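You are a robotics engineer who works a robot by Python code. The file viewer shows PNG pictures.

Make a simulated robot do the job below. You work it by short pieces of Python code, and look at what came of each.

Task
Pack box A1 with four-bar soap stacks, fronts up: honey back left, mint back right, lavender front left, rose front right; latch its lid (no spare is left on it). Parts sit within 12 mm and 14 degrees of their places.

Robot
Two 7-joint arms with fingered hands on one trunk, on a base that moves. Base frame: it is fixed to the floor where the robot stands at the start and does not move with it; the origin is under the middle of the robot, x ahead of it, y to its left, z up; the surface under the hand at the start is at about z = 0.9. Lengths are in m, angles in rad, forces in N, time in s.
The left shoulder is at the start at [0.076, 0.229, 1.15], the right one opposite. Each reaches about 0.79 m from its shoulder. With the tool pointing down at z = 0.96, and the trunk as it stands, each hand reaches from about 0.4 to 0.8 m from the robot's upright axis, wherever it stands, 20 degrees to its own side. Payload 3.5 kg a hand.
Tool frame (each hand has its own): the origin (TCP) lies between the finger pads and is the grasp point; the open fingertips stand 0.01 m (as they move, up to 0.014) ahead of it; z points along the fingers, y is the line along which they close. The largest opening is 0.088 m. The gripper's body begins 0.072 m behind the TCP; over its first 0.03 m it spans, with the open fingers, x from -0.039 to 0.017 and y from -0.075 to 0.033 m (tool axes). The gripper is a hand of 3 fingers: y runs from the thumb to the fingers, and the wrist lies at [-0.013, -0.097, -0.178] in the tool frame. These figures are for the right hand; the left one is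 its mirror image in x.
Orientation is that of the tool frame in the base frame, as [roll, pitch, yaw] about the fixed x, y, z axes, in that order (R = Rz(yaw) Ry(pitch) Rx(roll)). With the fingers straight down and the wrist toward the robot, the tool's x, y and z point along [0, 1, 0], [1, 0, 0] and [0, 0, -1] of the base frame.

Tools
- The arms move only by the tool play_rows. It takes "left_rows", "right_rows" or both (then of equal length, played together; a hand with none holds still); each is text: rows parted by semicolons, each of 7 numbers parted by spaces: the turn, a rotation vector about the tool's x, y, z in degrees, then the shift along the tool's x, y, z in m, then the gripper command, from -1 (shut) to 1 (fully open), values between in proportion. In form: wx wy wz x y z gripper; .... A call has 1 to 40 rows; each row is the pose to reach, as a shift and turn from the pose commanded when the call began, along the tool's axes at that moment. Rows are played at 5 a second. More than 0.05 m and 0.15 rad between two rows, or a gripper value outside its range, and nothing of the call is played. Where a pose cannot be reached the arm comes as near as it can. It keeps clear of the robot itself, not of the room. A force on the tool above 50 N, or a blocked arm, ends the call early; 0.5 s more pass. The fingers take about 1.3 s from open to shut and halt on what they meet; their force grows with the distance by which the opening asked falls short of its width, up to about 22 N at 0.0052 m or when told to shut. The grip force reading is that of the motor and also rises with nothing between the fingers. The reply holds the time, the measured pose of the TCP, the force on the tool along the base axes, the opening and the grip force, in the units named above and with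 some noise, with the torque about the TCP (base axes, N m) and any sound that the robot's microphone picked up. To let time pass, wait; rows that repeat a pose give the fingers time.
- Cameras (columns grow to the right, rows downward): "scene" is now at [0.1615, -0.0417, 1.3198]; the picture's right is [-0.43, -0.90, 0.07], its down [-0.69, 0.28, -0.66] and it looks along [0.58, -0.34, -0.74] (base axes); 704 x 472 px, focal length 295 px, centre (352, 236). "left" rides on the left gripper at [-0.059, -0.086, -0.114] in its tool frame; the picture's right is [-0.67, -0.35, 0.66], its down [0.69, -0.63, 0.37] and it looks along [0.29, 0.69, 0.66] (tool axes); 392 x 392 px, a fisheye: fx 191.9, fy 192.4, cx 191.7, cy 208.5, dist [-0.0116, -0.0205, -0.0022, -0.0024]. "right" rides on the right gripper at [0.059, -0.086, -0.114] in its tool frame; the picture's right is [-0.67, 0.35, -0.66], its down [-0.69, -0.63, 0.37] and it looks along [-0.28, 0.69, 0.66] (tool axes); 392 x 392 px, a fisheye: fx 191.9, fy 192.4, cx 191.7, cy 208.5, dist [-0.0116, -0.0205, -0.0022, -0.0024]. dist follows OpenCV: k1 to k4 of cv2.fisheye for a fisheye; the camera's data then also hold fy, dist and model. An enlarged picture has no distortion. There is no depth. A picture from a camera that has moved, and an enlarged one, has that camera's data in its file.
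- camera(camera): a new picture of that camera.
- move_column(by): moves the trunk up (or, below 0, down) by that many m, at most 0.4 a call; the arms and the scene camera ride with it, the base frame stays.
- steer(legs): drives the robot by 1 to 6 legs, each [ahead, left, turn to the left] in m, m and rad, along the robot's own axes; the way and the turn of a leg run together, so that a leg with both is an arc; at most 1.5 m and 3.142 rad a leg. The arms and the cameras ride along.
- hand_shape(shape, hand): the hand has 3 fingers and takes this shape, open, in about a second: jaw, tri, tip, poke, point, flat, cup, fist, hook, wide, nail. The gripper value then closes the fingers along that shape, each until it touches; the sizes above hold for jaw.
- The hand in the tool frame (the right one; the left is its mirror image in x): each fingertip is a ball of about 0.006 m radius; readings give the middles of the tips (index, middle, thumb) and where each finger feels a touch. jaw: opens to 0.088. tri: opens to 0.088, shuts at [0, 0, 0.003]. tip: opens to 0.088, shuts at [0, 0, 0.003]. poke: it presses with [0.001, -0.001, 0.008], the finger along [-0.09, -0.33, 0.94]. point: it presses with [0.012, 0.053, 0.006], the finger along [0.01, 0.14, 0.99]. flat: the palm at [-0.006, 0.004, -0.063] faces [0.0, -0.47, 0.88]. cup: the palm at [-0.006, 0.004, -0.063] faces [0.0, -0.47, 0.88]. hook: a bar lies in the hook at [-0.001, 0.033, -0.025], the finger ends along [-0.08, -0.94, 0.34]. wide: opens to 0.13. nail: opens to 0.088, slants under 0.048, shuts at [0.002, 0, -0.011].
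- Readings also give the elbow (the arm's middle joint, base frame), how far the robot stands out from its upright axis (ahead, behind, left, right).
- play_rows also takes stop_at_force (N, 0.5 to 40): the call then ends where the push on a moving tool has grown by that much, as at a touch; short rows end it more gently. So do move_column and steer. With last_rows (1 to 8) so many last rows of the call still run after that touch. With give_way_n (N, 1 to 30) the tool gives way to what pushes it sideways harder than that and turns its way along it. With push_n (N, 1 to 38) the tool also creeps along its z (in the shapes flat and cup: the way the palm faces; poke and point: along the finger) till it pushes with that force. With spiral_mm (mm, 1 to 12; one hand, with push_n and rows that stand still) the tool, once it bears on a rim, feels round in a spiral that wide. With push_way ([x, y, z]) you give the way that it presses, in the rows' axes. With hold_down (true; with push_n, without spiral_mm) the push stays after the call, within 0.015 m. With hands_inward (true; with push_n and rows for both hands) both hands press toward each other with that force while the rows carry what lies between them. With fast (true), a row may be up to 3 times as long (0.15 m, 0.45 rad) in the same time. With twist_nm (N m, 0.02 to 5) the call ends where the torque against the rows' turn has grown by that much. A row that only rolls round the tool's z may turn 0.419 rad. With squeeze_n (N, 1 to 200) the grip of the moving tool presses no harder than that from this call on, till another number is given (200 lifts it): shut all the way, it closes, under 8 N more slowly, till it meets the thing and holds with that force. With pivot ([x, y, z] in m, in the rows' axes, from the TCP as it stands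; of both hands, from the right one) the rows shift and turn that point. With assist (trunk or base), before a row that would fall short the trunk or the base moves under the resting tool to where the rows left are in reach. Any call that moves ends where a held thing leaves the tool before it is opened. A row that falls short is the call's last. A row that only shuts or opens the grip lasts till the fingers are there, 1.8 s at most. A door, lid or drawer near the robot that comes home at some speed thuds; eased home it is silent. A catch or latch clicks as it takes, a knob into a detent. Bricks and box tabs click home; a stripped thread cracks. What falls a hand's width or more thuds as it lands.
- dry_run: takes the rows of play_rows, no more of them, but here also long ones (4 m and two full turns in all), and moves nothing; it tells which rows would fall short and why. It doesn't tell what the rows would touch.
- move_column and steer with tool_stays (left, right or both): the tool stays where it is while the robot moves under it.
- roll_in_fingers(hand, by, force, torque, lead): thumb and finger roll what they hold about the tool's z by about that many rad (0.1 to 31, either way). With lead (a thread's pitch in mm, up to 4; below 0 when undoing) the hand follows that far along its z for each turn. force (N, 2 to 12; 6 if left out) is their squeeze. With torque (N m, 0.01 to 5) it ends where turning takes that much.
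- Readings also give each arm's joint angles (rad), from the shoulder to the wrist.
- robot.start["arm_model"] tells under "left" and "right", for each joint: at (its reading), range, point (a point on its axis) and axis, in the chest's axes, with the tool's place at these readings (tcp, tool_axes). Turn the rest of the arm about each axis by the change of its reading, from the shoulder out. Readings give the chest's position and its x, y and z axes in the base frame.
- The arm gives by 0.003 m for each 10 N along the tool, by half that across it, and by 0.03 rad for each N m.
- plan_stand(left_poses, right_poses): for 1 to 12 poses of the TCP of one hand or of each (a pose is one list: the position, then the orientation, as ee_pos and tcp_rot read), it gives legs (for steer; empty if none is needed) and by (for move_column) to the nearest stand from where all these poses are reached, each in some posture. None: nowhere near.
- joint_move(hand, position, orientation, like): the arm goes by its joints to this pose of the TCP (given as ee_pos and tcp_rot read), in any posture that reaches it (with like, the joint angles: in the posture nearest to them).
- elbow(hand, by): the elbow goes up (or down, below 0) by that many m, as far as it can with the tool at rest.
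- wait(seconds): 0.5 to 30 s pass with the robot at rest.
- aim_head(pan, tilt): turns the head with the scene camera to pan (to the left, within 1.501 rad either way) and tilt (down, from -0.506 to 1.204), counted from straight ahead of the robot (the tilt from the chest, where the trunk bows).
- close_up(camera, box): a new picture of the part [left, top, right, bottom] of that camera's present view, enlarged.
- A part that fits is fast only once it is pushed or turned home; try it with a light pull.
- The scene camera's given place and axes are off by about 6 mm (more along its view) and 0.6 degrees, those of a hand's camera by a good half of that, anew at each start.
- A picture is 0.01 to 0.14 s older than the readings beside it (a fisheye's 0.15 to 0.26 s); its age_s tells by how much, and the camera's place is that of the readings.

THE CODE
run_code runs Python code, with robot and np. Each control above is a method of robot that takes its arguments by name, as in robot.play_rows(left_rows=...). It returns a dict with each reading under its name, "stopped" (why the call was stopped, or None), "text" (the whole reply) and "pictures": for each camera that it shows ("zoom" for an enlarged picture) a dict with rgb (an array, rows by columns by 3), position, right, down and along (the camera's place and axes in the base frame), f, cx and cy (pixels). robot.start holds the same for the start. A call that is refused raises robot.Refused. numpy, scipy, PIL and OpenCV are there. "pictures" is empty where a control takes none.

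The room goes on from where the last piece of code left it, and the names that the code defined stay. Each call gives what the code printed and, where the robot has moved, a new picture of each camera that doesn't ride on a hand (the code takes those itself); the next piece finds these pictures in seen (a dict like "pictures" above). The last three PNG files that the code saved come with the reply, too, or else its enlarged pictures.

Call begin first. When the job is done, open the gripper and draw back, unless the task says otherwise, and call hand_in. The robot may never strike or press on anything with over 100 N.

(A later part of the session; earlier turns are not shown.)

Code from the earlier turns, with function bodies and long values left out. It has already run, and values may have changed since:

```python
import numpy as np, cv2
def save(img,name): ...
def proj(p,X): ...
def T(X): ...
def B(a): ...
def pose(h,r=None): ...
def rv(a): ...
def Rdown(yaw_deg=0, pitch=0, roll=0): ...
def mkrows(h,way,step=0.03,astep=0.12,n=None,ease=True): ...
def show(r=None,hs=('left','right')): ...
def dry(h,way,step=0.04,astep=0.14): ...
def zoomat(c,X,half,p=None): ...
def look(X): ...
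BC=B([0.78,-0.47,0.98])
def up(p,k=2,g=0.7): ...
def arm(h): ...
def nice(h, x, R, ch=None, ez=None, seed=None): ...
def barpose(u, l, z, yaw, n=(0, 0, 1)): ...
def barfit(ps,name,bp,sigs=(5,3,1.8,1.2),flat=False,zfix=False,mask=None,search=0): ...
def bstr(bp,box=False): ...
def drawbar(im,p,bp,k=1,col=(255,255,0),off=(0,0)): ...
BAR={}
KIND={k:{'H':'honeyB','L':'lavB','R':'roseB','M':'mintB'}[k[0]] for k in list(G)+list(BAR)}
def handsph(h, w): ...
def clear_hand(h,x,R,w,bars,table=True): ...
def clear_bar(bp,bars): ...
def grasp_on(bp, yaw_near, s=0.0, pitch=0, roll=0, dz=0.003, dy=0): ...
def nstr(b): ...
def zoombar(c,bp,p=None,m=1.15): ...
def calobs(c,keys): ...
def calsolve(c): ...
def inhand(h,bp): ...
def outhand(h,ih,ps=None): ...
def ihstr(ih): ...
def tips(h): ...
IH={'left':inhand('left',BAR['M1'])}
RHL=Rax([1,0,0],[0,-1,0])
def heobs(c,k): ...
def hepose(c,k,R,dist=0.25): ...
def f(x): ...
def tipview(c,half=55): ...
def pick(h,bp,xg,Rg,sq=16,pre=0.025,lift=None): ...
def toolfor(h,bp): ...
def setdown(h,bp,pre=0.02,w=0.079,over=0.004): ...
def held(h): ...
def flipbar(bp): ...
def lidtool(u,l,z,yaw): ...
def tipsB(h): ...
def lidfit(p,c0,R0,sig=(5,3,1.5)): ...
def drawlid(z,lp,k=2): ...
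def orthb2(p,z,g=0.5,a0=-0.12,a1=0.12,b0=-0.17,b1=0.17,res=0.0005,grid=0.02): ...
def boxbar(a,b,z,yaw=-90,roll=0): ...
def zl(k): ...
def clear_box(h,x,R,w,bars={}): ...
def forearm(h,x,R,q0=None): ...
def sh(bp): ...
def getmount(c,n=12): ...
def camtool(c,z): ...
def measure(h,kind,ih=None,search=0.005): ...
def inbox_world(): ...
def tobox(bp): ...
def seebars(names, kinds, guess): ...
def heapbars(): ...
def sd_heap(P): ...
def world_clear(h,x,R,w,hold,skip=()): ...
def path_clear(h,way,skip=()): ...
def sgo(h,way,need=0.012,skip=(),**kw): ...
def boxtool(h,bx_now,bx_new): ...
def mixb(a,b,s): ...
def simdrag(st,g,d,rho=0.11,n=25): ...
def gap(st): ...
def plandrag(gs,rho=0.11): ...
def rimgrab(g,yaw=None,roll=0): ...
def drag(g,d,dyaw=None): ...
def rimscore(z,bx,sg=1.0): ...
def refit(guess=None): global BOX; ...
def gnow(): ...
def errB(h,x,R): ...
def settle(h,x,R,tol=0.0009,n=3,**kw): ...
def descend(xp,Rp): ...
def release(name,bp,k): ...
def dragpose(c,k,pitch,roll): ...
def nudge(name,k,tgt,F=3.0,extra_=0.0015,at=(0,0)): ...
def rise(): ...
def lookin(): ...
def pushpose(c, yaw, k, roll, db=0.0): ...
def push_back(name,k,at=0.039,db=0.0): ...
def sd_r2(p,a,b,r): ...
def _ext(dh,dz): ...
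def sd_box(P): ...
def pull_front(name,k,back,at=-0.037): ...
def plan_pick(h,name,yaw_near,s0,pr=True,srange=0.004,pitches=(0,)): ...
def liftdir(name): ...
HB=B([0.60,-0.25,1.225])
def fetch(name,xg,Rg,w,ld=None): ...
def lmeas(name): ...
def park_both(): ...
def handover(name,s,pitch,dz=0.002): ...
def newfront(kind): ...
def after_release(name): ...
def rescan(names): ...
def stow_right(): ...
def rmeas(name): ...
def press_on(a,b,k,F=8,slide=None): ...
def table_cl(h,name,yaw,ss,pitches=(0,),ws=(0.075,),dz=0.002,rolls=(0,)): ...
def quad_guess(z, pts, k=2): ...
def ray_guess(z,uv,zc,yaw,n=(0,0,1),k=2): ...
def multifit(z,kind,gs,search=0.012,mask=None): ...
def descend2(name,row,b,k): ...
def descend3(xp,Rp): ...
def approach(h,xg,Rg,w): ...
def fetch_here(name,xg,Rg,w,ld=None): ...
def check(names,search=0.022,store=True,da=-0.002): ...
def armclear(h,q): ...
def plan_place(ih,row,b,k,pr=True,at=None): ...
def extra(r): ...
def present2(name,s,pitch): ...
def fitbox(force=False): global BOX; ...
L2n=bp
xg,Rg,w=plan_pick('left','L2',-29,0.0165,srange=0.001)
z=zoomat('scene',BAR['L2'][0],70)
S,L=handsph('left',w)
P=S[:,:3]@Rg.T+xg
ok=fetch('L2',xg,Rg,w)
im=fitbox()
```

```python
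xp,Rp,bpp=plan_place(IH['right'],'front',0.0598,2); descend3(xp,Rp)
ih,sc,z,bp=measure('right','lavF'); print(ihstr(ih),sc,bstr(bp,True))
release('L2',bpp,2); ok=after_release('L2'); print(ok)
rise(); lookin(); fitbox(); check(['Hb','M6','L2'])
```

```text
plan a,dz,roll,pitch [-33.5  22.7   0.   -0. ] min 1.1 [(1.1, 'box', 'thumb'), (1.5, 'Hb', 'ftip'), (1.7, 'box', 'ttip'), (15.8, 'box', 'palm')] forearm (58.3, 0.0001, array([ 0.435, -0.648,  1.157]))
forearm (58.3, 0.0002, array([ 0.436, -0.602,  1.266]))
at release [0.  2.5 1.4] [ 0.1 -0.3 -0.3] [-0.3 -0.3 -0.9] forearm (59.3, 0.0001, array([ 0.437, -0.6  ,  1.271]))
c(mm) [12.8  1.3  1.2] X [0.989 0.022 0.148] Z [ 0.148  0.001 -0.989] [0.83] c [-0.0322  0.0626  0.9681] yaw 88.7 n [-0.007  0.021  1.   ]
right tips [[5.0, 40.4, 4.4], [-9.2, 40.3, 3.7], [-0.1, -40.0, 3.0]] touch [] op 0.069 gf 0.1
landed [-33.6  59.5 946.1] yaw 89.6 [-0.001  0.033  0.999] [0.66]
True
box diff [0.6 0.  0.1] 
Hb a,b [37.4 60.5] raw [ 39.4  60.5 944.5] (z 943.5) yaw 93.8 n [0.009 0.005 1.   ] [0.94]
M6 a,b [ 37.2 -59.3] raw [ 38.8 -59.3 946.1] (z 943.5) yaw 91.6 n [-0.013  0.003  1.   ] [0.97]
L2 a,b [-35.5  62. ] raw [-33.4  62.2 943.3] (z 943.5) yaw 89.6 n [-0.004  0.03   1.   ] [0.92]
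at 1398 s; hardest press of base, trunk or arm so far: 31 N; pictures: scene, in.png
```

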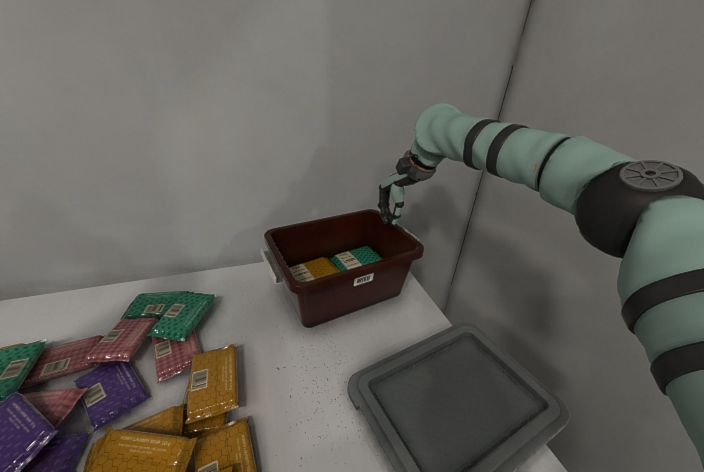

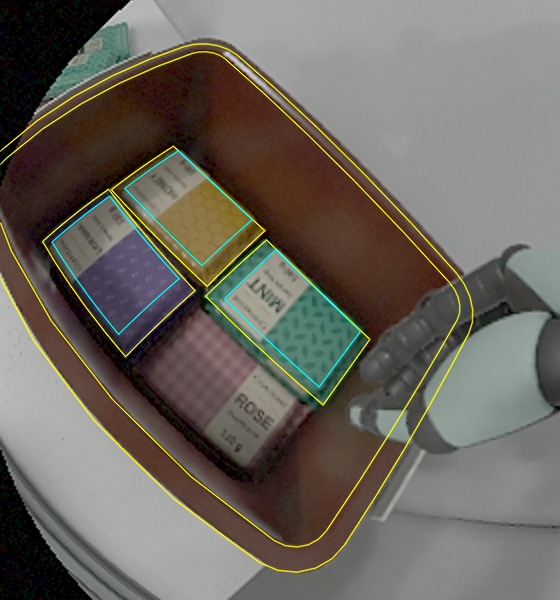

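```python
stow_right(); look(B([0.62,0.02,0.93])); rescan(['R5','M4','M8','R4','L3','R3'])
z=zoombar('scene',BAR['L5'],m=1.4); bp,sc=barfit(z,'lavB',BAR['L5'],search=0.012); print('L5',bstr(bp),sc)
if sc[0]>0.7: BAR['L5']=bp
table_cl('left','R3',-38,(-0.017,0,0.017),(0,),(0.073,))
table_cl('left','L3',-45,(-0.017,0,0.017),(0,),(0.073,))
table_cl('left','L5',-61,(-0.017,0,0.017),(0,),(0.075,),dz=0.003)
table_cl('left','R5',-101,(-0.017,0.017,0.025),(0,),(0.073,))
table_cl('left','R7',-75,(0.017,),(0,),(0.075,),dz=0.003)
z=zoomat('scene',B([0.63,0.02,0.925]),130); im=up(z,2,0.6); ZM=z; save(im.copy(),'b.png')
for n,bp in heapbars().items():
    drawbar(im,z,bp,2); uv=proj(z,bp[0])*2; cv2.putText(im,n,(int(uv[0]),int(uv[1])),0,0.7,(255,0,0),2)
save(im,'a.png')
```

```text
R5 across [-0.1 -0.2 -0.2] along -0.5 turn 0.1 [0.87] 
M4 across [-0.1 -0.1 -0.2] along -0.7 turn 0.3 [0.95] 
M8 across [-1.1 -2.8 -3.3] along 2.8 turn 7.9 [0.89] MOVED c [0.708  0.1162 0.9237] yaw -0.5 n [-0.     0.013  1.   ]
R4 across [-2.7  2.2 -0.1] along -4.4 turn 2.2 [0.47] 
L3 across [-0.4  0.3 -0.1] along -0.9 turn 0.1 [0.88] 
R3 across [-0.6  1.2  0.4] along -10.8 turn 6.7 [0.48] 
L5 c [ 0.6497 -0.035   0.9067] yaw -148.2 n [ 0.001 -0.01   1.   ] [0.82]
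s -0.017 p 0 r 0 w 0.073 [(-12.3, 'L3', 'middle'), (-5.4, 'L6', 'ftip')] | shut [(-12.2, 'L3', 'ftip'), (-4.9, 'L6', 'ftip')]
s 0.000 p 0 r 0 w 0.073 [(-12.5, 'L3', 'ftip'), (-2.6, 'L6', 'ftip')] | shut [(-14.0, 'L3', 'ftip'), (-2.1, 'L6', 'ftip')]
s 0.017 p 0 r 0 w 0.073 [(-13.6, 'L3', 'ftip'), (-1.6, 'R4', 'ttip')] | shut [(-14.0, 'L3', 'ftip'), (-1.6, 'R4', 'ttip')]
s -0.017 p 0 r 0 w 0.073 [(-13.2, 'R3', 'thumb'), (2.3, 'L6', 'ttip')] | shut [(-14.0, 'R3', 'thumb'), (1.3, 'L6', 'ttip')]
s 0.000 p 0 r 0 w 0.073 [(-14.3, 'R3', 'thumb'), (-5.4, 'L6', 'ttip')] | shut [(-13.7, 'R3', 'thumb'), (-7.0, 'L6', 'ttip')]
s 0.017 p 0 r 0 w 0.073 [(-14.6, 'R3', 'thumb'), (-8.0, 'L6', 'ttip')] | shut [(-13.4, 'R3', 'thumb'), (-6.9, 'L6', 'ttip')]
s -0.017 p 0 r 0 w 0.075 [(-1.5, 'R5', 'middle'), (-1.2, 'table', 'ftip')] | shut [(-4.2, 'R5', 'middle'), (-1.1, 'table', 'ftip')]
s 0.000 p 0 r 0 w 0.075 [(-1.3, 'table', 'ftip'), (8.4, 'R7', 'index')] | shut [(-1.2, 'table', 'ftip'), (7.5, 'R5', 'middle')]
s 0.017 p 0 r 0 w 0.075 [(-1.3, 'table', 'ftip'), (3.4, 'R7', 'index')] | shut [(-1.3, 'table', 'ftip'), (7.3, 'R7', 'index')]
s -0.017 p 0 r 0 w 0.073 [(-7.6, 'M4', 'middle'), (-7.5, 'R7', 'ftip')] | shut [(-6.0, 'R7', 'ftip'), (-4.8, 'M4', 'middle')]
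s 0.017 p 0 r 0 w 0.073 [(-4.0, 'R6', 'ttip'), (-2.7, 'R7', 'ftip')] | shut [(-4.0, 'R6', 'ttip'), (-2.2, 'M4', 'middle')]
s 0.025 p 0 r 0 w 0.073 [(-2.6, 'R6', 'ttip'), (0.7, 'R7', 'ftip')] | shut [(-2.6, 'R6', 'ttip'), (3.6, 'M4', 'middle')]
s 0.017 p 0 r 0 w 0.075 [(0.5, 'table', 'ftip'), (11.9, 'L5', 'ttip')] | shut [(0.5, 'table', 'ftip'), (15.6, 'L5', 'thumb')]
at 1402 s; hardest press of base, trunk or arm so far: 31 N; pictures: scene, scan.png, b.png, a.png
```

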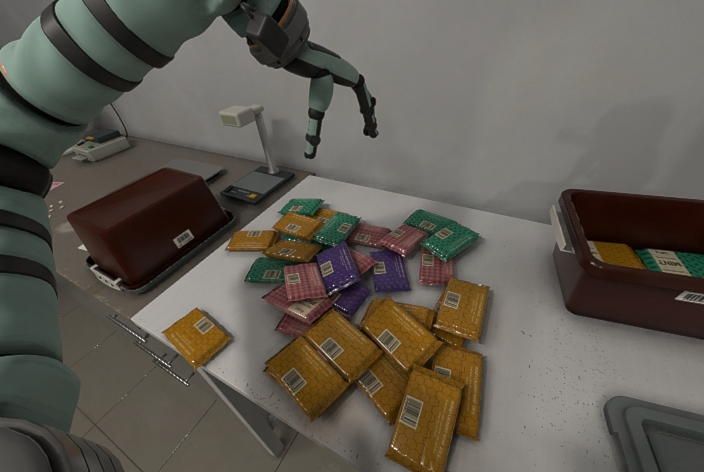

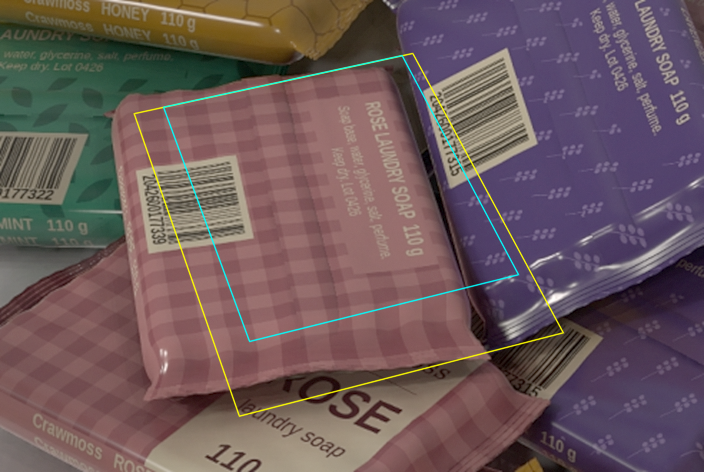

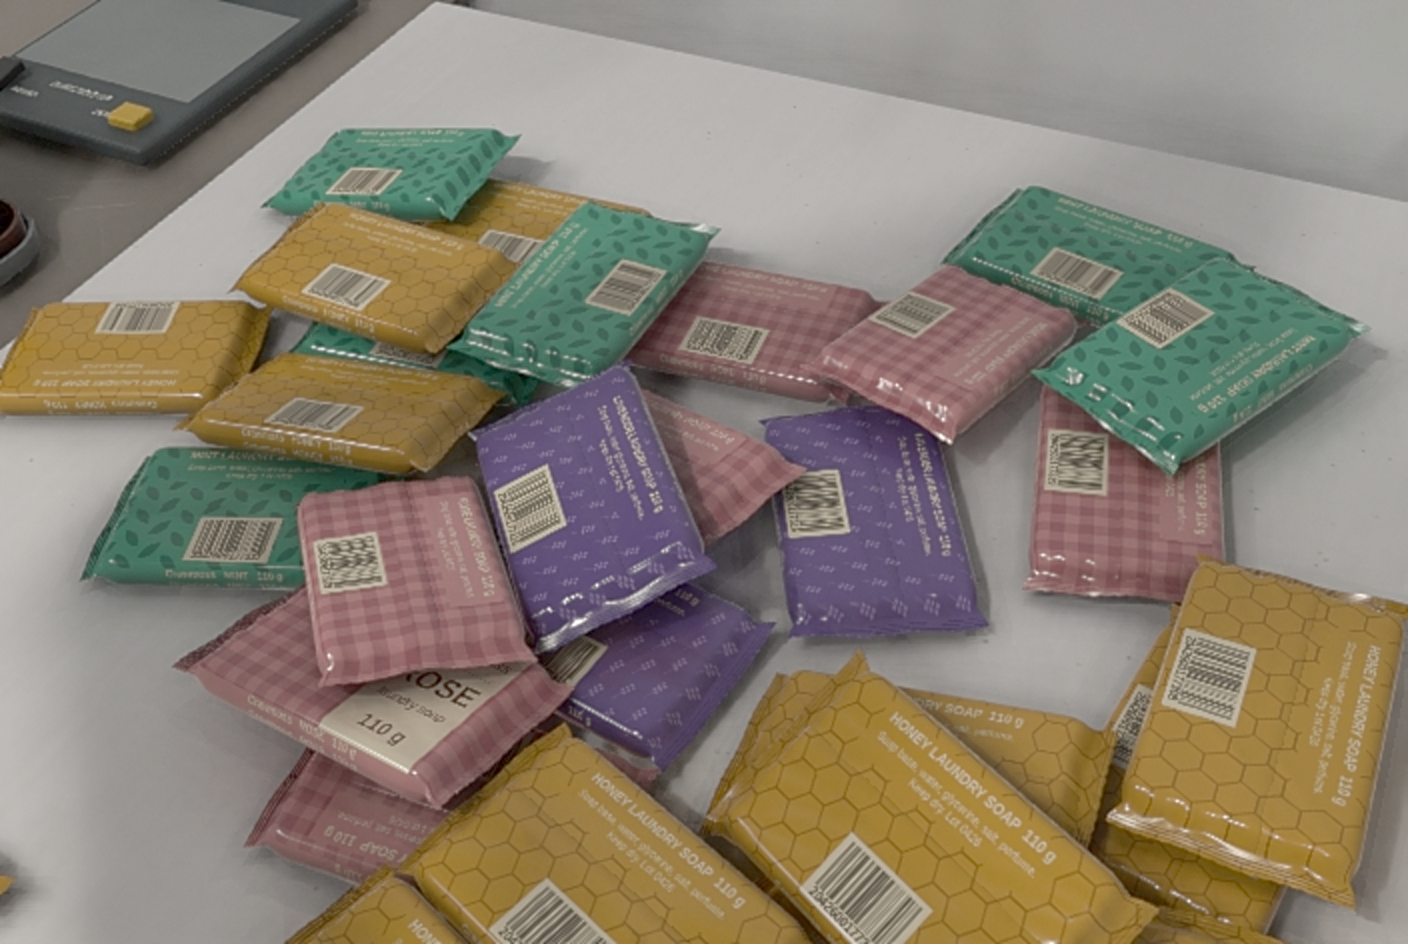

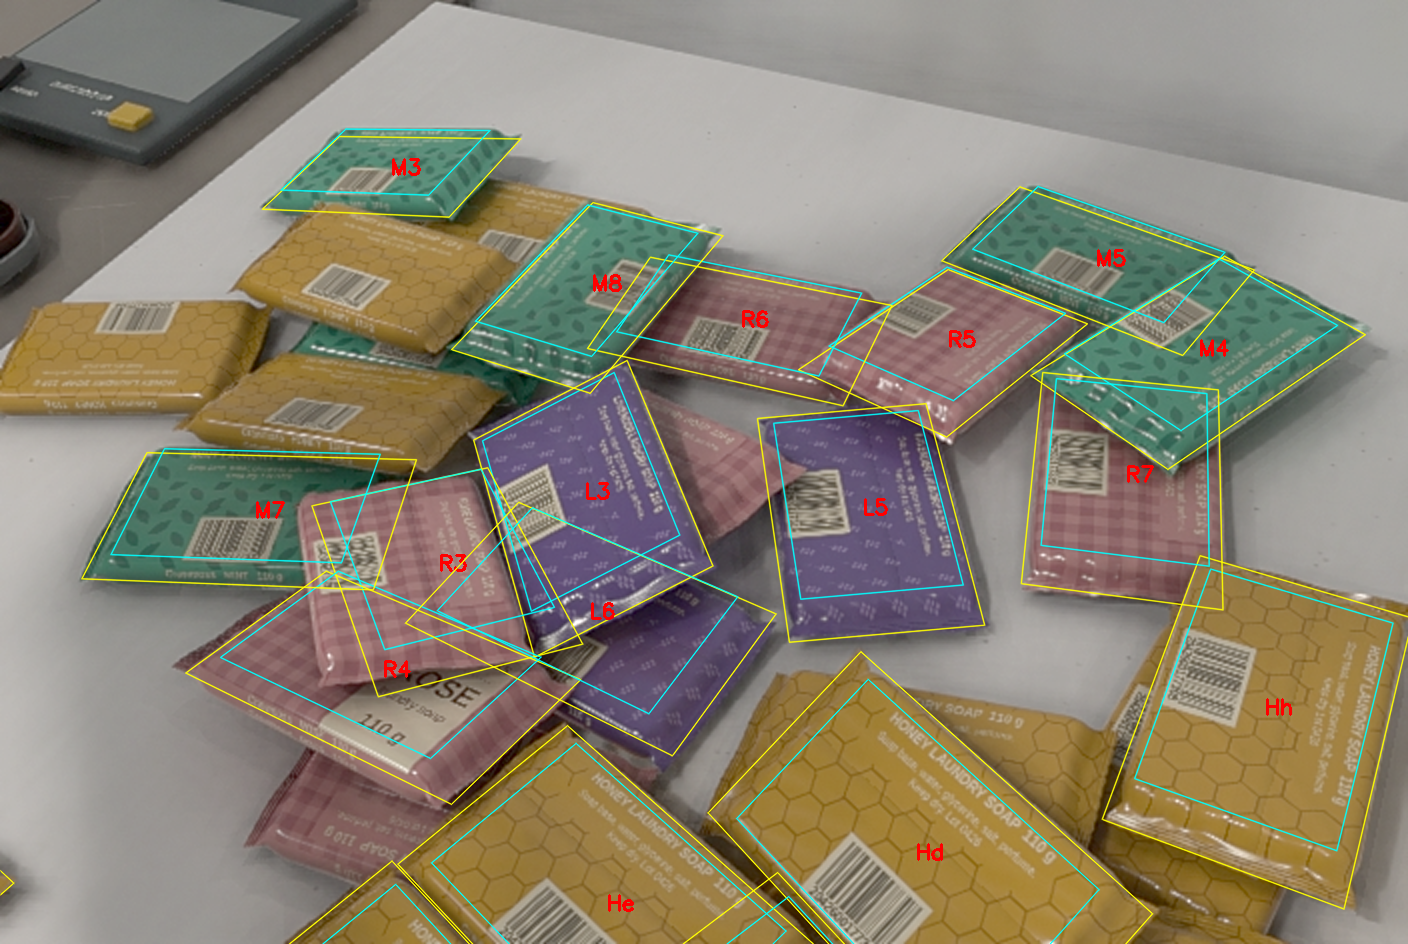

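```python
z=zoombar('scene',BAR['R3'],m=1.5)
bp,sc=multifit(z,'roseB',[(BAR['R3'][0]+B([-0.004,0.008,0]),rv([0,0,np.radians(d)])@BAR['R3'][1]) for d in(-8,-14)],search=0.012); print('R3',bstr(bp),sc)
if sc[0]>0.7: BAR['R3']=bp
bp,sc=barfit(zoombar('scene',BAR['R4'],m=1.4),'roseF',BAR['R4'],search=0.008,mask=lambda gx,gy:gy<0.0); print('R4',bstr(bp),sc,'was',bstr(BAR['R4']))
if sc[0]>0.7: BAR['R4']=bp
bp,sc=multifit(ZM,'honeyB',[ray_guess(ZM,(345,400),zc,yw,n) for zc in(0.918,0.926) for yw in(-80,-70) for n in((0,0,1),(0.2,0,1))]); print('Hi',bstr(bp),sc)
if sc[0]>0.6: BAR['Hi']=bp; KIND['Hi']='honeyB'
bp,sc=multifit(ZM,'honeyB',[ray_guess(ZM,(385,268),zc,yw,n) for zc in(0.925,) for yw in(-100,-90) for n in((0,0,1),)]); print('Hl',bstr(bp),sc)
if sc[0]>0.6: BAR['Hl']=bp; KIND['Hl']='honeyB'
b3=sh(BAR['R3']); oth={k:sh(b) for k,b in heapbars().items() if k!='R3' and np.linalg.norm(b[0]-b3[0])<0.17}
for s in(0.0,0.02,0.03,0.04,0.046):
  for ro,dz in((0,0.003),(-4,0.0055),(-8,0.008)):
    x,R=grasp_on(b3,-48,s,0,ro,dz=dz); S,L=handsph('left',0.066); P=((S[:,:3]@R.T+x)-b3[0])@b3[1]
    print(s,ro,dz,'ball z thumb %.1f finger %.1f'%(P[0,2]*1000,P[L=='ftip'][0,2]*1000),clear_hand('left',x,R,0.070,oth)[:2])
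z=zoomat('scene',B([0.57,0.07,0.925]),65); im=up(z,2,0.55); save(im.copy(),'b.png')
for n in('R3','L3','R4','L6','Hi','M7'):
    if n in BAR: drawbar(im,z,BAR[n],2)
save(im,'a.png')
```

```text
R3 c [0.5378 0.0918 0.9281] yaw -135.1 n [0.239 0.026 0.971] [0.84]
R4 c [0.4965 0.0754 0.926 ] yaw -94.6 n [0.237 0.03  0.971] [0.73] was c [0.5    0.0741 0.9246] yaw -92.8 n [0.225 0.035 0.974]
Hi c [0.606  0.1747 0.917 ] yaw -81.7 n [0.253 0.102 0.962] [0.7]
Hl c [0.6801 0.212  0.922 ] yaw -90.8 n [-0.002 -0.007  1.   ] [0.84]
0.0 0 0.003 ball z thumb -0.0 finger -0.2 [(-10.0, 'L3', 'ftip'), (-4.7, 'L6', 'ftip')]
0.0 -4 0.0055 ball z thumb -0.2 finger 5.0 [(-10.7, 'L3', 'ftip'), (-3.4, 'R4', 'ttip')]
0.0 -8 0.008 ball z thumb -0.4 finger 10.2 [(-9.2, 'L3', 'ftip'), (-4.1, 'R4', 'ttip')]
0.02 0 0.003 ball z thumb -0.0 finger -0.2 [(-11.1, 'L3', 'ftip'), (-3.0, 'R4', 'ttip')]
0.02 -4 0.0055 ball z thumb -0.2 finger 5.0 [(-10.8, 'L3', 'ftip'), (-3.7, 'R4', 'ttip')]
0.02 -8 0.008 ball z thumb -0.4 finger 10.2 [(-5.8, 'L3', 'ftip'), (-4.3, 'R4', 'ttip')]
0.03 0 0.003 ball z thumb -0.0 finger -0.2 [(-10.4, 'L3', 'ftip'), (-3.0, 'R4', 'ttip')]
0.03 -4 0.0055 ball z thumb -0.2 finger 5.0 [(-9.1, 'L3', 'ftip'), (-3.7, 'R4', 'ttip')]
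0.03 -8 0.008 ball z thumb -0.4 finger 10.2 [(-4.3, 'R4', 'ttip'), (-4.1, 'L3', 'ftip')]
0.04 0 0.003 ball z thumb -0.0 finger -0.2 [(-9.7, 'L3', 'ftip'), (-3.1, 'R4', 'ttip')]
0.04 -4 0.0055 ball z thumb -0.2 finger 5.0 [(-7.4, 'L3', 'ftip'), (-3.7, 'R4', 'ttip')]
0.04 -8 0.008 ball z thumb -0.4 finger 10.2 [(-4.4, 'R4', 'ttip'), (-2.4, 'L3', 'ftip')]
0.046 0 0.003 ball z thumb 0.0 finger -0.2 [(-7.4, 'L3', 'ftip'), (-3.1, 'R4', 'ttip')]
0.046 -4 0.0055 ball z thumb -0.2 finger 5.0 [(-4.9, 'L3', 'ftip'), (-3.7, 'R4', 'ttip')]
0.046 -8 0.008 ball z thumb -0.4 finger 10.2 [(-4.4, 'R4', 'ttip'), (-1.3, 'L3', 'ftip')]
at 1402 s; hardest press of base, trunk or arm so far: 31 N; pictures: b.png, a.png
```

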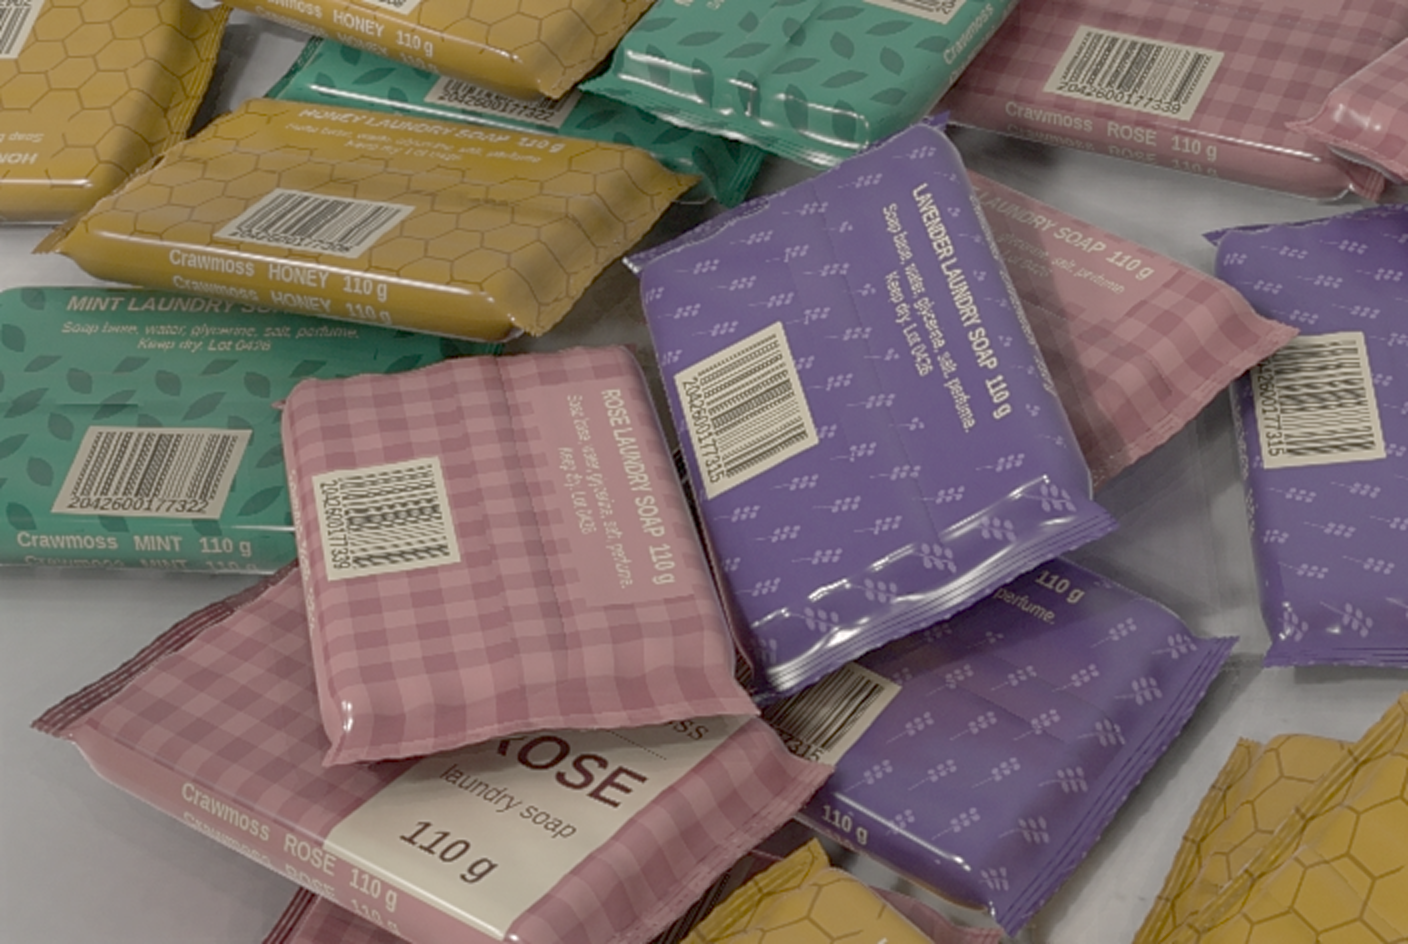

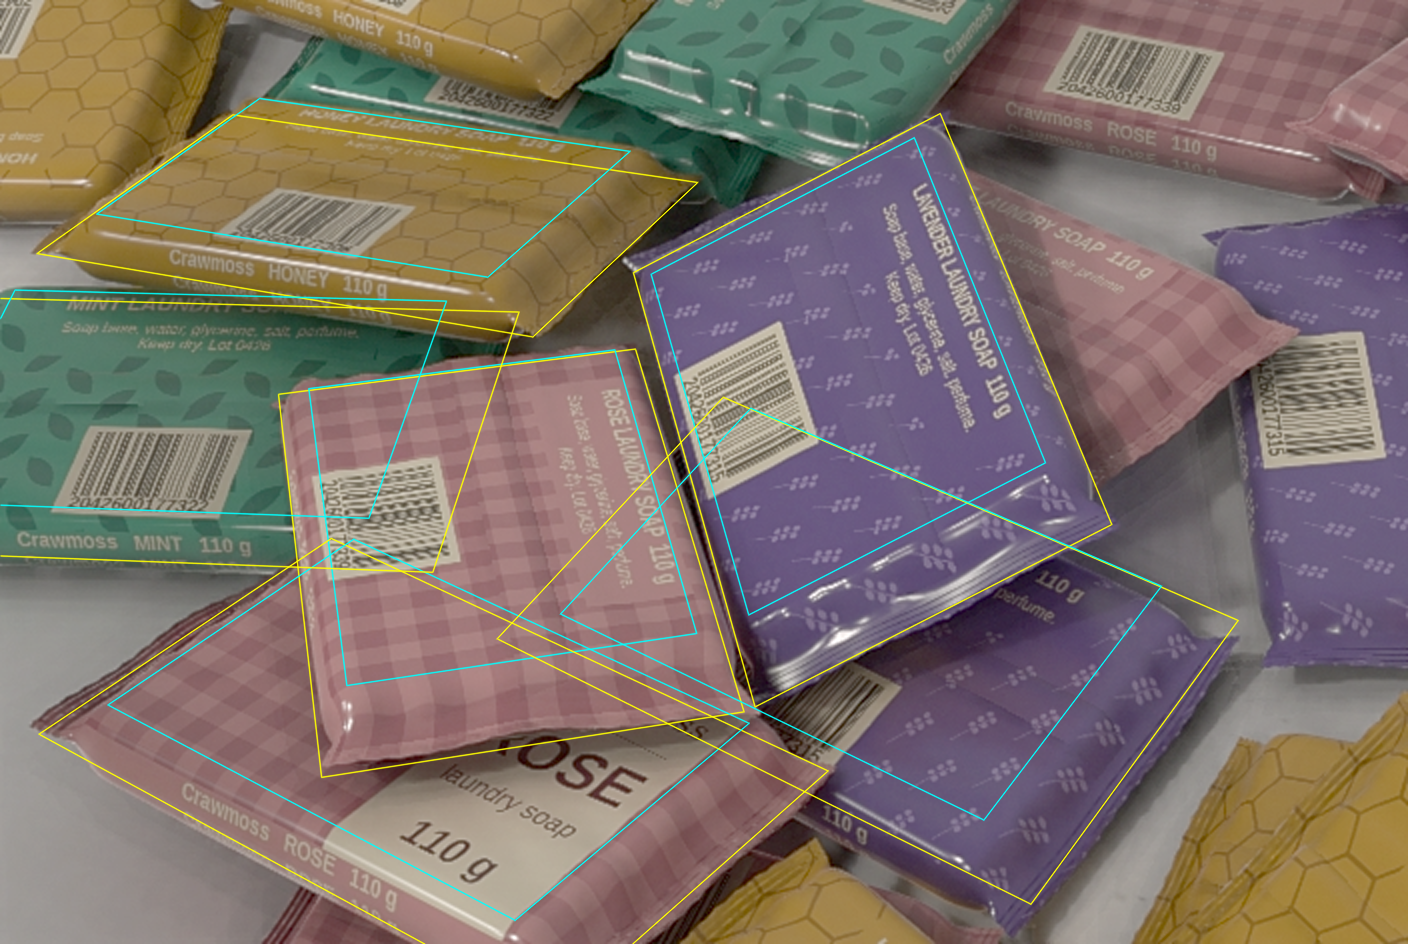

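```python
for s,pt in((0.014,0),(0.014,4)):
    bp0=boxbar(0,0,1.0); x,R=grasp_on(bp0,10,s,pt,dz=0.0015); ih=(R.T@(bp0[0]-x),R.T@bp0[1]); print(s,pt); plan_place(ih,'front',-0.0598,2)
look(B([0.68,-0.14,0.92])); rescan(['M5','M4','Hh'])
xg,Rg,w=plan_pick('left','Hh',-90,0.016,srange=0.001)
table_cl('left','M4',65,(-0.02,-0.01,0,0.01,0.02),(0,),(0.074,),dz=0.0028)
for (u,l,yw) in((0.828,-0.0685,-11),(0.828,-0.052,-11),(0.68,0.212,0)): print(u,l,nstr(nice('left',B([u,l,0.927]),Rdown(yw))))
z=zoomat('scene',B([0.69,-0.14,0.92]),95); im=up(z,2,0.6)
S,L=handsph('left',w); P=S[:,:3]@Rg.T+xg
for c,r_,lb in zip(P,S[:,3],L):
    if lb in('ftip','ttip'): uv=proj(z,c)*2; rr=r_*z['f']*2/np.linalg.norm(c-z['position']); cv2.circle(im,(int(uv[0]),int(uv[1])),int(rr),(255,0,0),1)
save(im,'a.png')
```

```text
0.014 0
plan a,dz,roll,pitch [-34.5  19.5   0.    0.1] min 1.1 [(1.1, 'box', 'thumb'), (1.5, 'M6', 'ftip'), (1.7, 'box', 'ttip'), (17.5, 'M2', 'ftip')] forearm (60.3, 0.0, array([ 0.412, -0.683,  1.161]))
0.014 4
plan a,dz,roll,pitch [-34.5  20.1   0.   -0. ] min 1.1 [(1.1, 'box', 'thumb'), (1.4, 'M6', 'ftip'), (1.7, 'box', 'ttip'), (16.8, 'box', 'palm')] forearm (59.6, 0.0001, array([ 0.409, -0.686,  1.157]))
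M5 across [-0.1 -0.1 -0.2] along -0.5 turn 0.1 [0.77] 
M4 across [-0.1 -0.1 -0.1] along -1.4 turn 0.3 [0.95] 
Hh across [ 0.6 -0.3  0.5] along 0.7 turn 0.4 [0.96] 
Hh s 0.016 pitch 0 dz 0.0020 w 0.079 dy 0.000 (9, '', '') cloud -0.0 (1) | [ 1.17  0.8  -0.85  1.68  2.05 -1.43 -0.2 ] elbow [0.43 0.13 1.06] mg 0.81
s -0.020 p 0 r 0 w 0.074 [(-3.1, 'R5', 'ftip'), (8.1, 'R7', 'ttip')] | shut [(0.7, 'R5', 'ftip'), (5.7, 'R7', 'ttip')]
s -0.010 p 0 r 0 w 0.074 [(-0.0, 'R5', 'ftip'), (5.8, 'M5', 'ftip')] | shut [(3.5, 'R5', 'ftip'), (6.7, 'M5', 'ftip')]
s 0.000 p 0 r 0 w 0.074 [(-0.7, 'M5', 'ftip'), (3.1, 'R5', 'ftip')] | shut [(-0.4, 'M5', 'ftip'), (6.5, 'R5', 'ftip')]
s 0.010 p 0 r 0 w 0.074 [(-0.8, 'M5', 'ftip'), (8.2, 'R5', 'ftip')] | shut [(-0.8, 'M5', 'ftip'), (10.7, 'R5', 'ftip')]
s 0.020 p 0 r 0 w 0.074 [(-0.8, 'M5', 'ftip'), (15.6, 'R5', 'ftip')] | shut [(-0.8, 'M5', 'ftip'), (15.9, 'table', 'ftip')]
0.828 -0.0685 [ 1.49  0.67 -1.17  0.85  1.54 -1.07  0.64] elbow [0.47 0.07 1.12] mg 1.01
0.828 -0.052 [ 1.48  0.69 -1.15  0.85  1.56 -1.07  0.6 ] elbow [0.46 0.07 1.12] mg 1.02
0.68 0.212 [ 1.09  1.5  -1.08  1.47  1.7  -0.88  0.55] elbow [0.3  0.26 1.16] mg 1.07
at 1403 s; hardest press of base, trunk or arm so far: 31 N; pictures: scene, scan.png, a.png
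```

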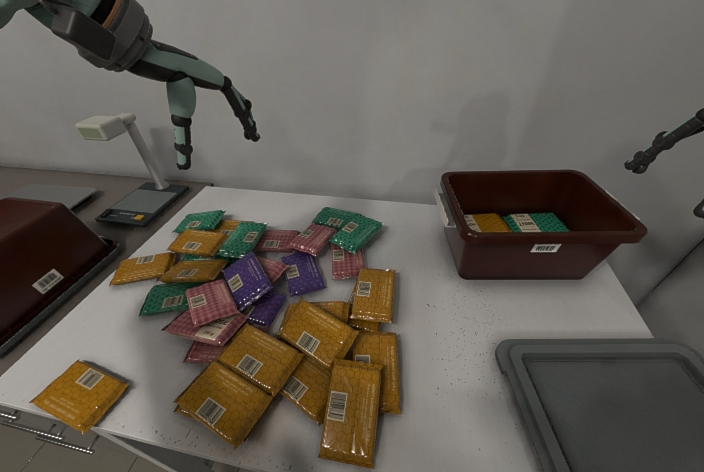

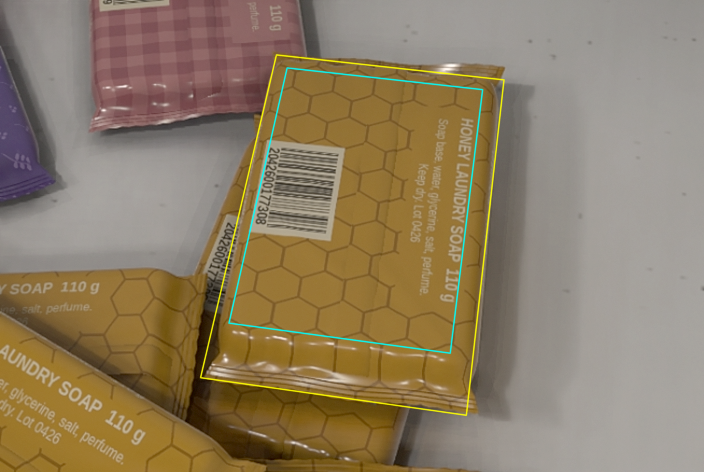

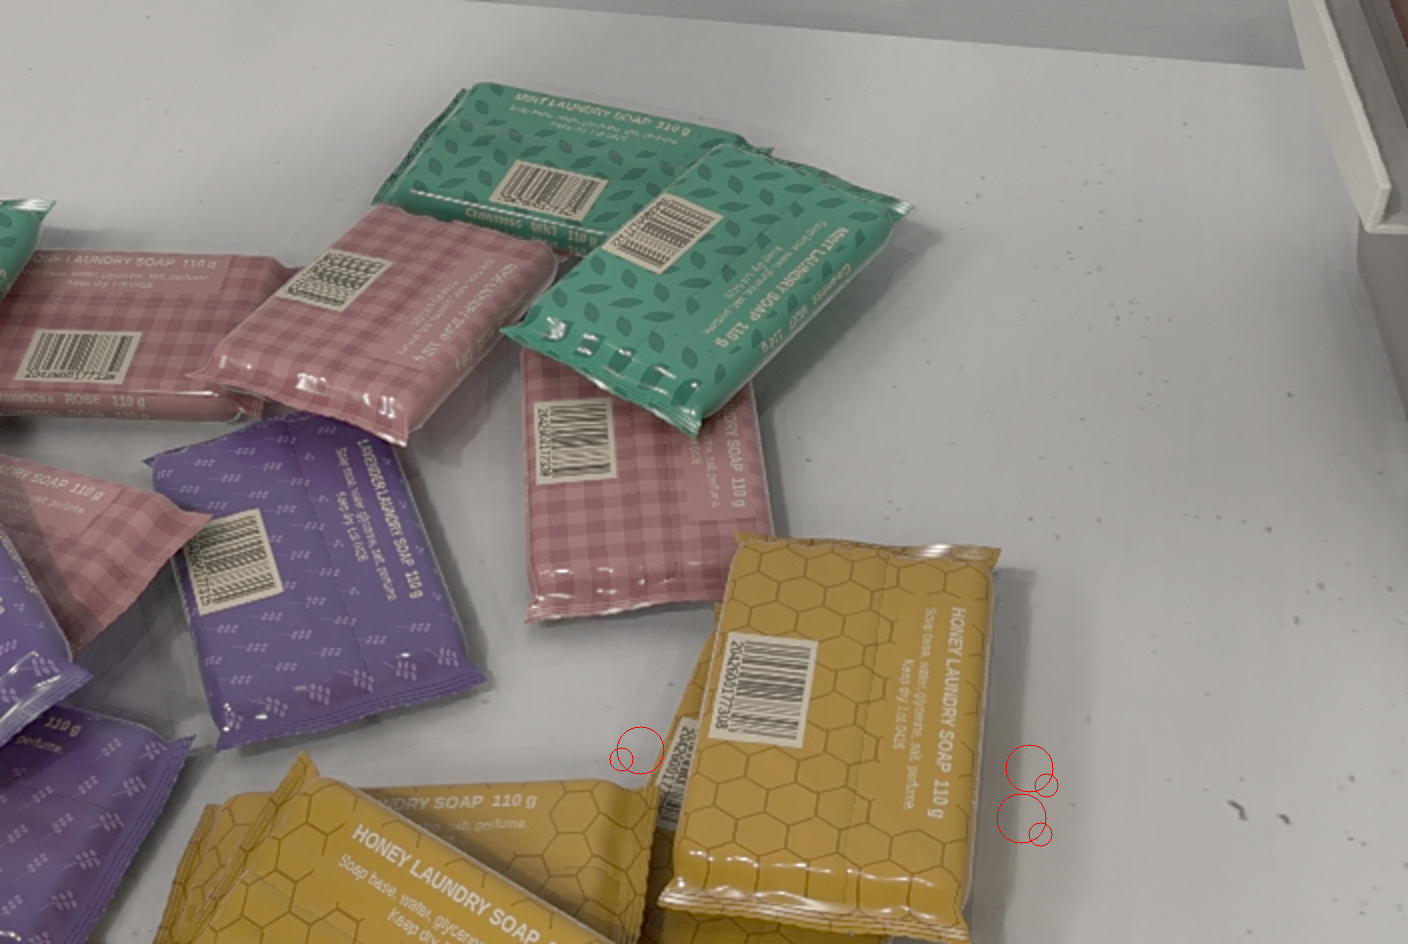

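```python
BAR['Hh']=barpose(0.6078,-0.1883,0.9238,-179.6)
xg,Rg=grasp_on(sh(BAR['Hh']),-90,0.016,0,dz=0.0018); w=0.077
approach('left',xg,Rg,w); arm('left')
ok=fetch_here('Hh',xg,Rg,w,ld=np.array([0,0,1.])); print(ok); show(); arm('left')
x,R=pose('left'); xl=HB-RHL@IH['left'][0]; way=[(np.r_[x[:2],1.08],None,None),(xl,RHL,None)]
print(len(mkrows('left',way,0.02,0.08)),dry('left',way)[:100])
```

```text
elbow [0.426 0.129 1.057] e 0.0
left q [ 1.3   0.85 -0.84  1.7   2.18 -1.52 -0.1 ] elbow [0.432 0.132 1.097] wrist [ 0.602 -0.089  1.166]
err (tool) [1.3 2.3 2.1]
err (tool) [-0.2  0.2  0.1]
left tips [[-5.5, 36.8, 4.6], [9.5, 38.4, 2.9], [0.4, -38.5, 2.5]] touch [[-5.8, 33.4, 3.6], [8.9, 33.3, 2.9], [-0.1, -34.9, 2.2]] op 0.0676 gf 18.1
geom c(mm) [16.3 -0.5  1.5] X [-1.    -0.001 -0.   ] Z [ 0.     0.006 -1.   ]
F [0.0, -0.2, -0.8]
left holds c(mm) [16.8 -1.3  2.9] X [-1.     0.005 -0.023] Z [ 0.023 -0.005 -1.   ] [0.85]
left tips [[-4.3, 37.5, 4.2], [9.5, 38.4, 2.9], [0.4, -38.5, 2.5]] touch [[-5.1, 33.8, 3.4], [9.1, 34.1, 2.8], [-0.1, -35.0, 1.8]] op 0.0676 gf 17.8
True
l T [ 0.5933 -0.1897  0.9928] y [ 0.008 -1.     0.006] z [-0.002 -0.006 -1.   ] F [ 0.9  0.  -0.8] op 0.0676 gf 17.9
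r T [ 0.6194 -0.504   1.1666] y [ 0.984  0.181 -0.001] z [-0.063  0.334 -0.94 ] F [0.1 0.  0.1] op 0.08 gf 0.1
left q [ 1.31  0.85 -0.84  1.7   2.19 -1.52 -0.09] elbow [0.432 0.133 1.1  ] wrist [ 0.601 -0.09   1.173]
32 every row is in reach
left fingertips at the last pose, as now bent (base frame): [[0.488, -0.477, 1
at 1419 s; hardest press of base, trunk or arm so far: 31 N; pictures: scene, 2278_zoom.png
```

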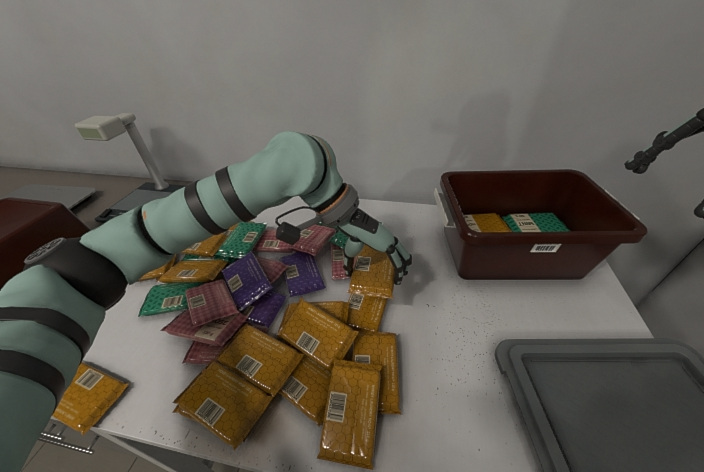

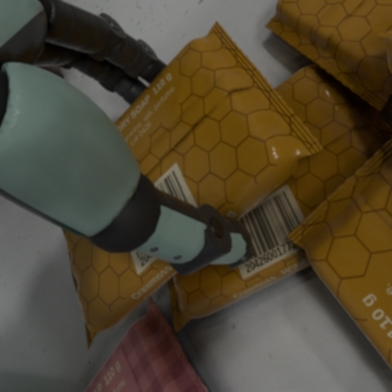

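```python
present('Hh',0.0142,3); handover('Hh',0.0142,3,dz=0.0015); rmeas('Hh'); park_both(); rmeas('Hh'); look(BC); im=fitbox()
xp,Rp,bpp=descend2('Hh','back',0.0595,3)
```

```text
left holds c(mm) [17.  -1.1  2.9] X [-1.    -0.005 -0.022] Z [ 0.022 -0.004 -1.   ] [0.84]
left q [ 1.27  1.05 -0.67  2.12  1.   -0.61  2.48] elbow [0.4   0.184 1.121] wrist [ 0.5   -0.066  1.23 ]
left holds c(mm) [17.1 -1.1  3.6] X [-0.999  0.005 -0.029] Z [ 0.028 -0.003 -0.999] [0.82]
finger gap 6.4
err [-0.1 -0.5 -1.7]
right tips [[4.8, 39.3, 3.0], [-10.1, 38.7, 3.0], [-0.7, -37.0, 3.3]] touch [[5.2, 35.0, 3.1], [-9.7, 34.7, 3.1], [-0.5, -34.3, 3.3]] op 0.0625 gf 18.9
right holds c(mm) [13.2  1.5  2.6] X [0.997 0.019 0.08 ] Z [ 0.079 -0.006 -0.997] [0.9] tips mid y 1.0
right holds c(mm) [13.5  1.4  3.5] X [0.991 0.025 0.129] Z [ 0.129 -0.001 -0.992] [0.95] tips mid y 1.0
box diff [ 1.2 -0.2  0.3] 
right holds c(mm) [13.7  1.4  3.9] X [0.988 0.024 0.154] Z [ 0.154  0.001 -0.988] [0.95] tips mid y 1.1
plan a,dz,roll,pitch [29.1  2.7  0.  -0. ] min 2.0 [(1.3, 'Hb', 'ftip'), (2.0, 'L2', 'ttip'), (2.0, 'box', 'middle'), (7.1, 'box', 'ftip')] forearm (53.7, 0.0001, array([ 0.461, -0.59 ,  1.149]))
at 1453 s; hardest press of base, trunk or arm so far: 31 N; pictures: scene, 2315_zoom.png, 2319_zoom.png, 2324_zoom.png
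```

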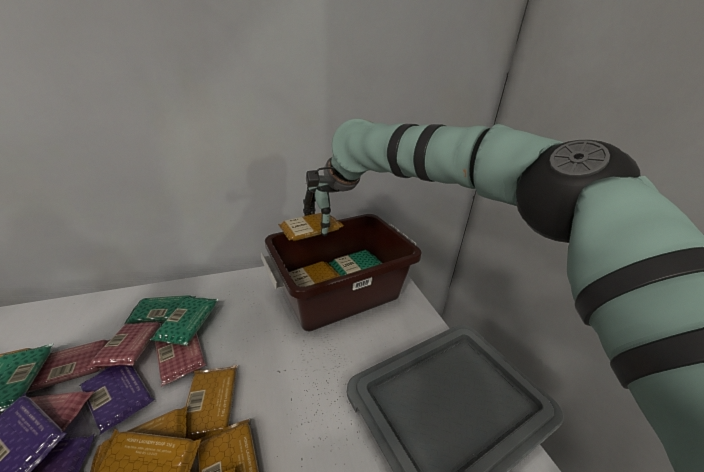

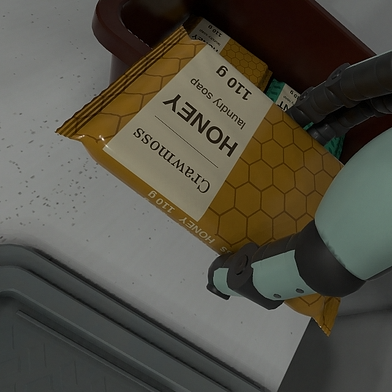

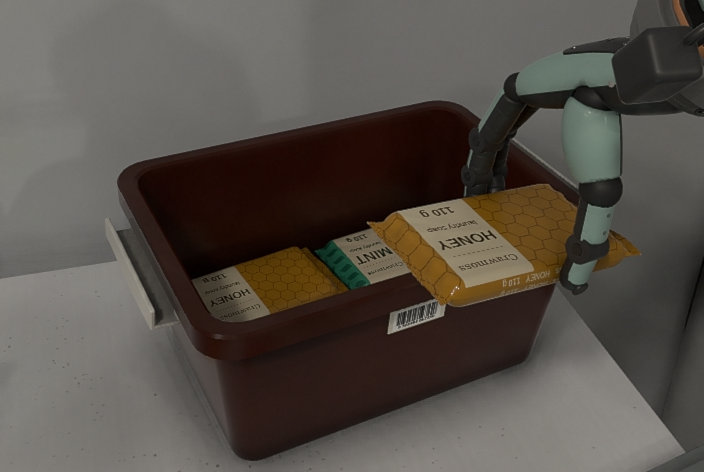

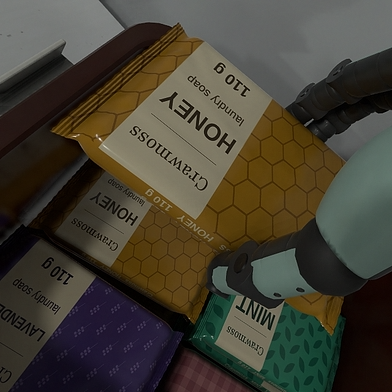

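```python
xp=xp+[0,0,0.001]; descend3(xp,Rp)
ih,sc,z,bp=measure('right','honeyF'); print(ihstr(ih),sc,bstr(bp,True))
release('Hh',bpp,3); ok=after_release('Hh'); print(ok)
if ok:
    push_back('Hh',3,0.037); rise(); lookin(); fitbox(); check(['Hh','M6','L2'])
```

```text
forearm (56.6, 0.0002, array([ 0.464, -0.564,  1.226]))
at release [-0.3 -0.2 -0.2] [-0.2 -0.1 -0.1] [0.2 0.1 0.1] forearm (56.1, 0.0003, array([ 0.463, -0.565,  1.226]))
c(mm) [13.6  1.3  4.2] X [0.986 0.014 0.169] Z [ 0.169 -0.    -0.985] [0.95] c [0.0297 0.0586 0.9625] yaw 90.4 n [-0.002  0.021  1.   ]
right tips [[5.6, 39.7, 3.8], [-9.8, 40.9, 3.0], [0.3, -41.8, 2.3]] touch [] op 0.0695 gf 0.0
landed [ 30.9  58.5 959.1] yaw 90.7 [0.01 0.02 1.  ] [0.83]
True
push Hh 6.1 roll 0.0 clear 19.1 forearm 58.6 57.6
end [ 0.3 -0.3 -0.2] [-0.2 -0.1 -0.1] [-0.3 -0.3  0.1]
box diff [0.9 0.2 0. ] 
Hh a,b [34.9 57.5] raw [ 37.   57.6 960. ] (z 959.5) yaw 92.5 n [0.013 0.009 1.   ] [0.95]
M6 a,b [ 36.7 -61.4] raw [ 38.4 -61.4 945.5] (z 943.5) yaw 91.5 n [-0.012  0.004  1.   ] [0.97]
L2 a,b [-35.8  59.8] raw [-33.6  60.2 942.5] (z 943.5) yaw 89.6 n [-0.001  0.029  1.   ] [0.91]
at 1483 s; hardest press of base, trunk or arm so far: 31 N; pictures: scene, in.png
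```

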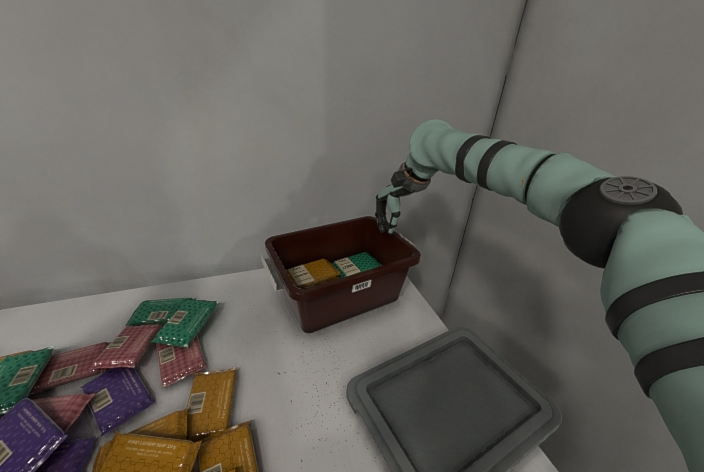

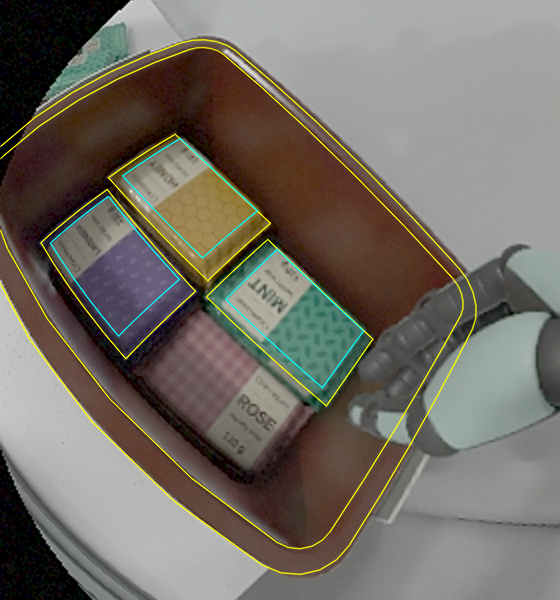

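```python
push_back('Hh',3,0.0385,db=0.014); rise(); lookin(); fitbox(); check(['Hh','M6','L2'])
```

```text
push Hh 3.6 roll 0.0 clear 19.1 forearm 58.0 57.5
end [ 0.1  0.5 -0.5] [0.1 0.  0. ] [ 0.5 -0.4  0.6]
box diff [ 0.7 -0.1  0.1] 
Hh a,b [38.5 58.1] raw [ 40.7  58.2 959.8] (z 959.5) yaw 92.1 n [0.006 0.011 1.   ] [0.95]
M6 a,b [ 39.6 -61.1] raw [ 41.3 -61.1 945.8] (z 943.5) yaw 91.7 n [-0.018  0.007  1.   ] [0.97]
L2 a,b [-33.3  59.9] raw [-31.1  60.3 942.3] (z 943.5) yaw 89.7 n [-0.01   0.034  0.999] [0.91]
at 1498 s; hardest press of base, trunk or arm so far: 31 N; pictures: scene, in.png
```

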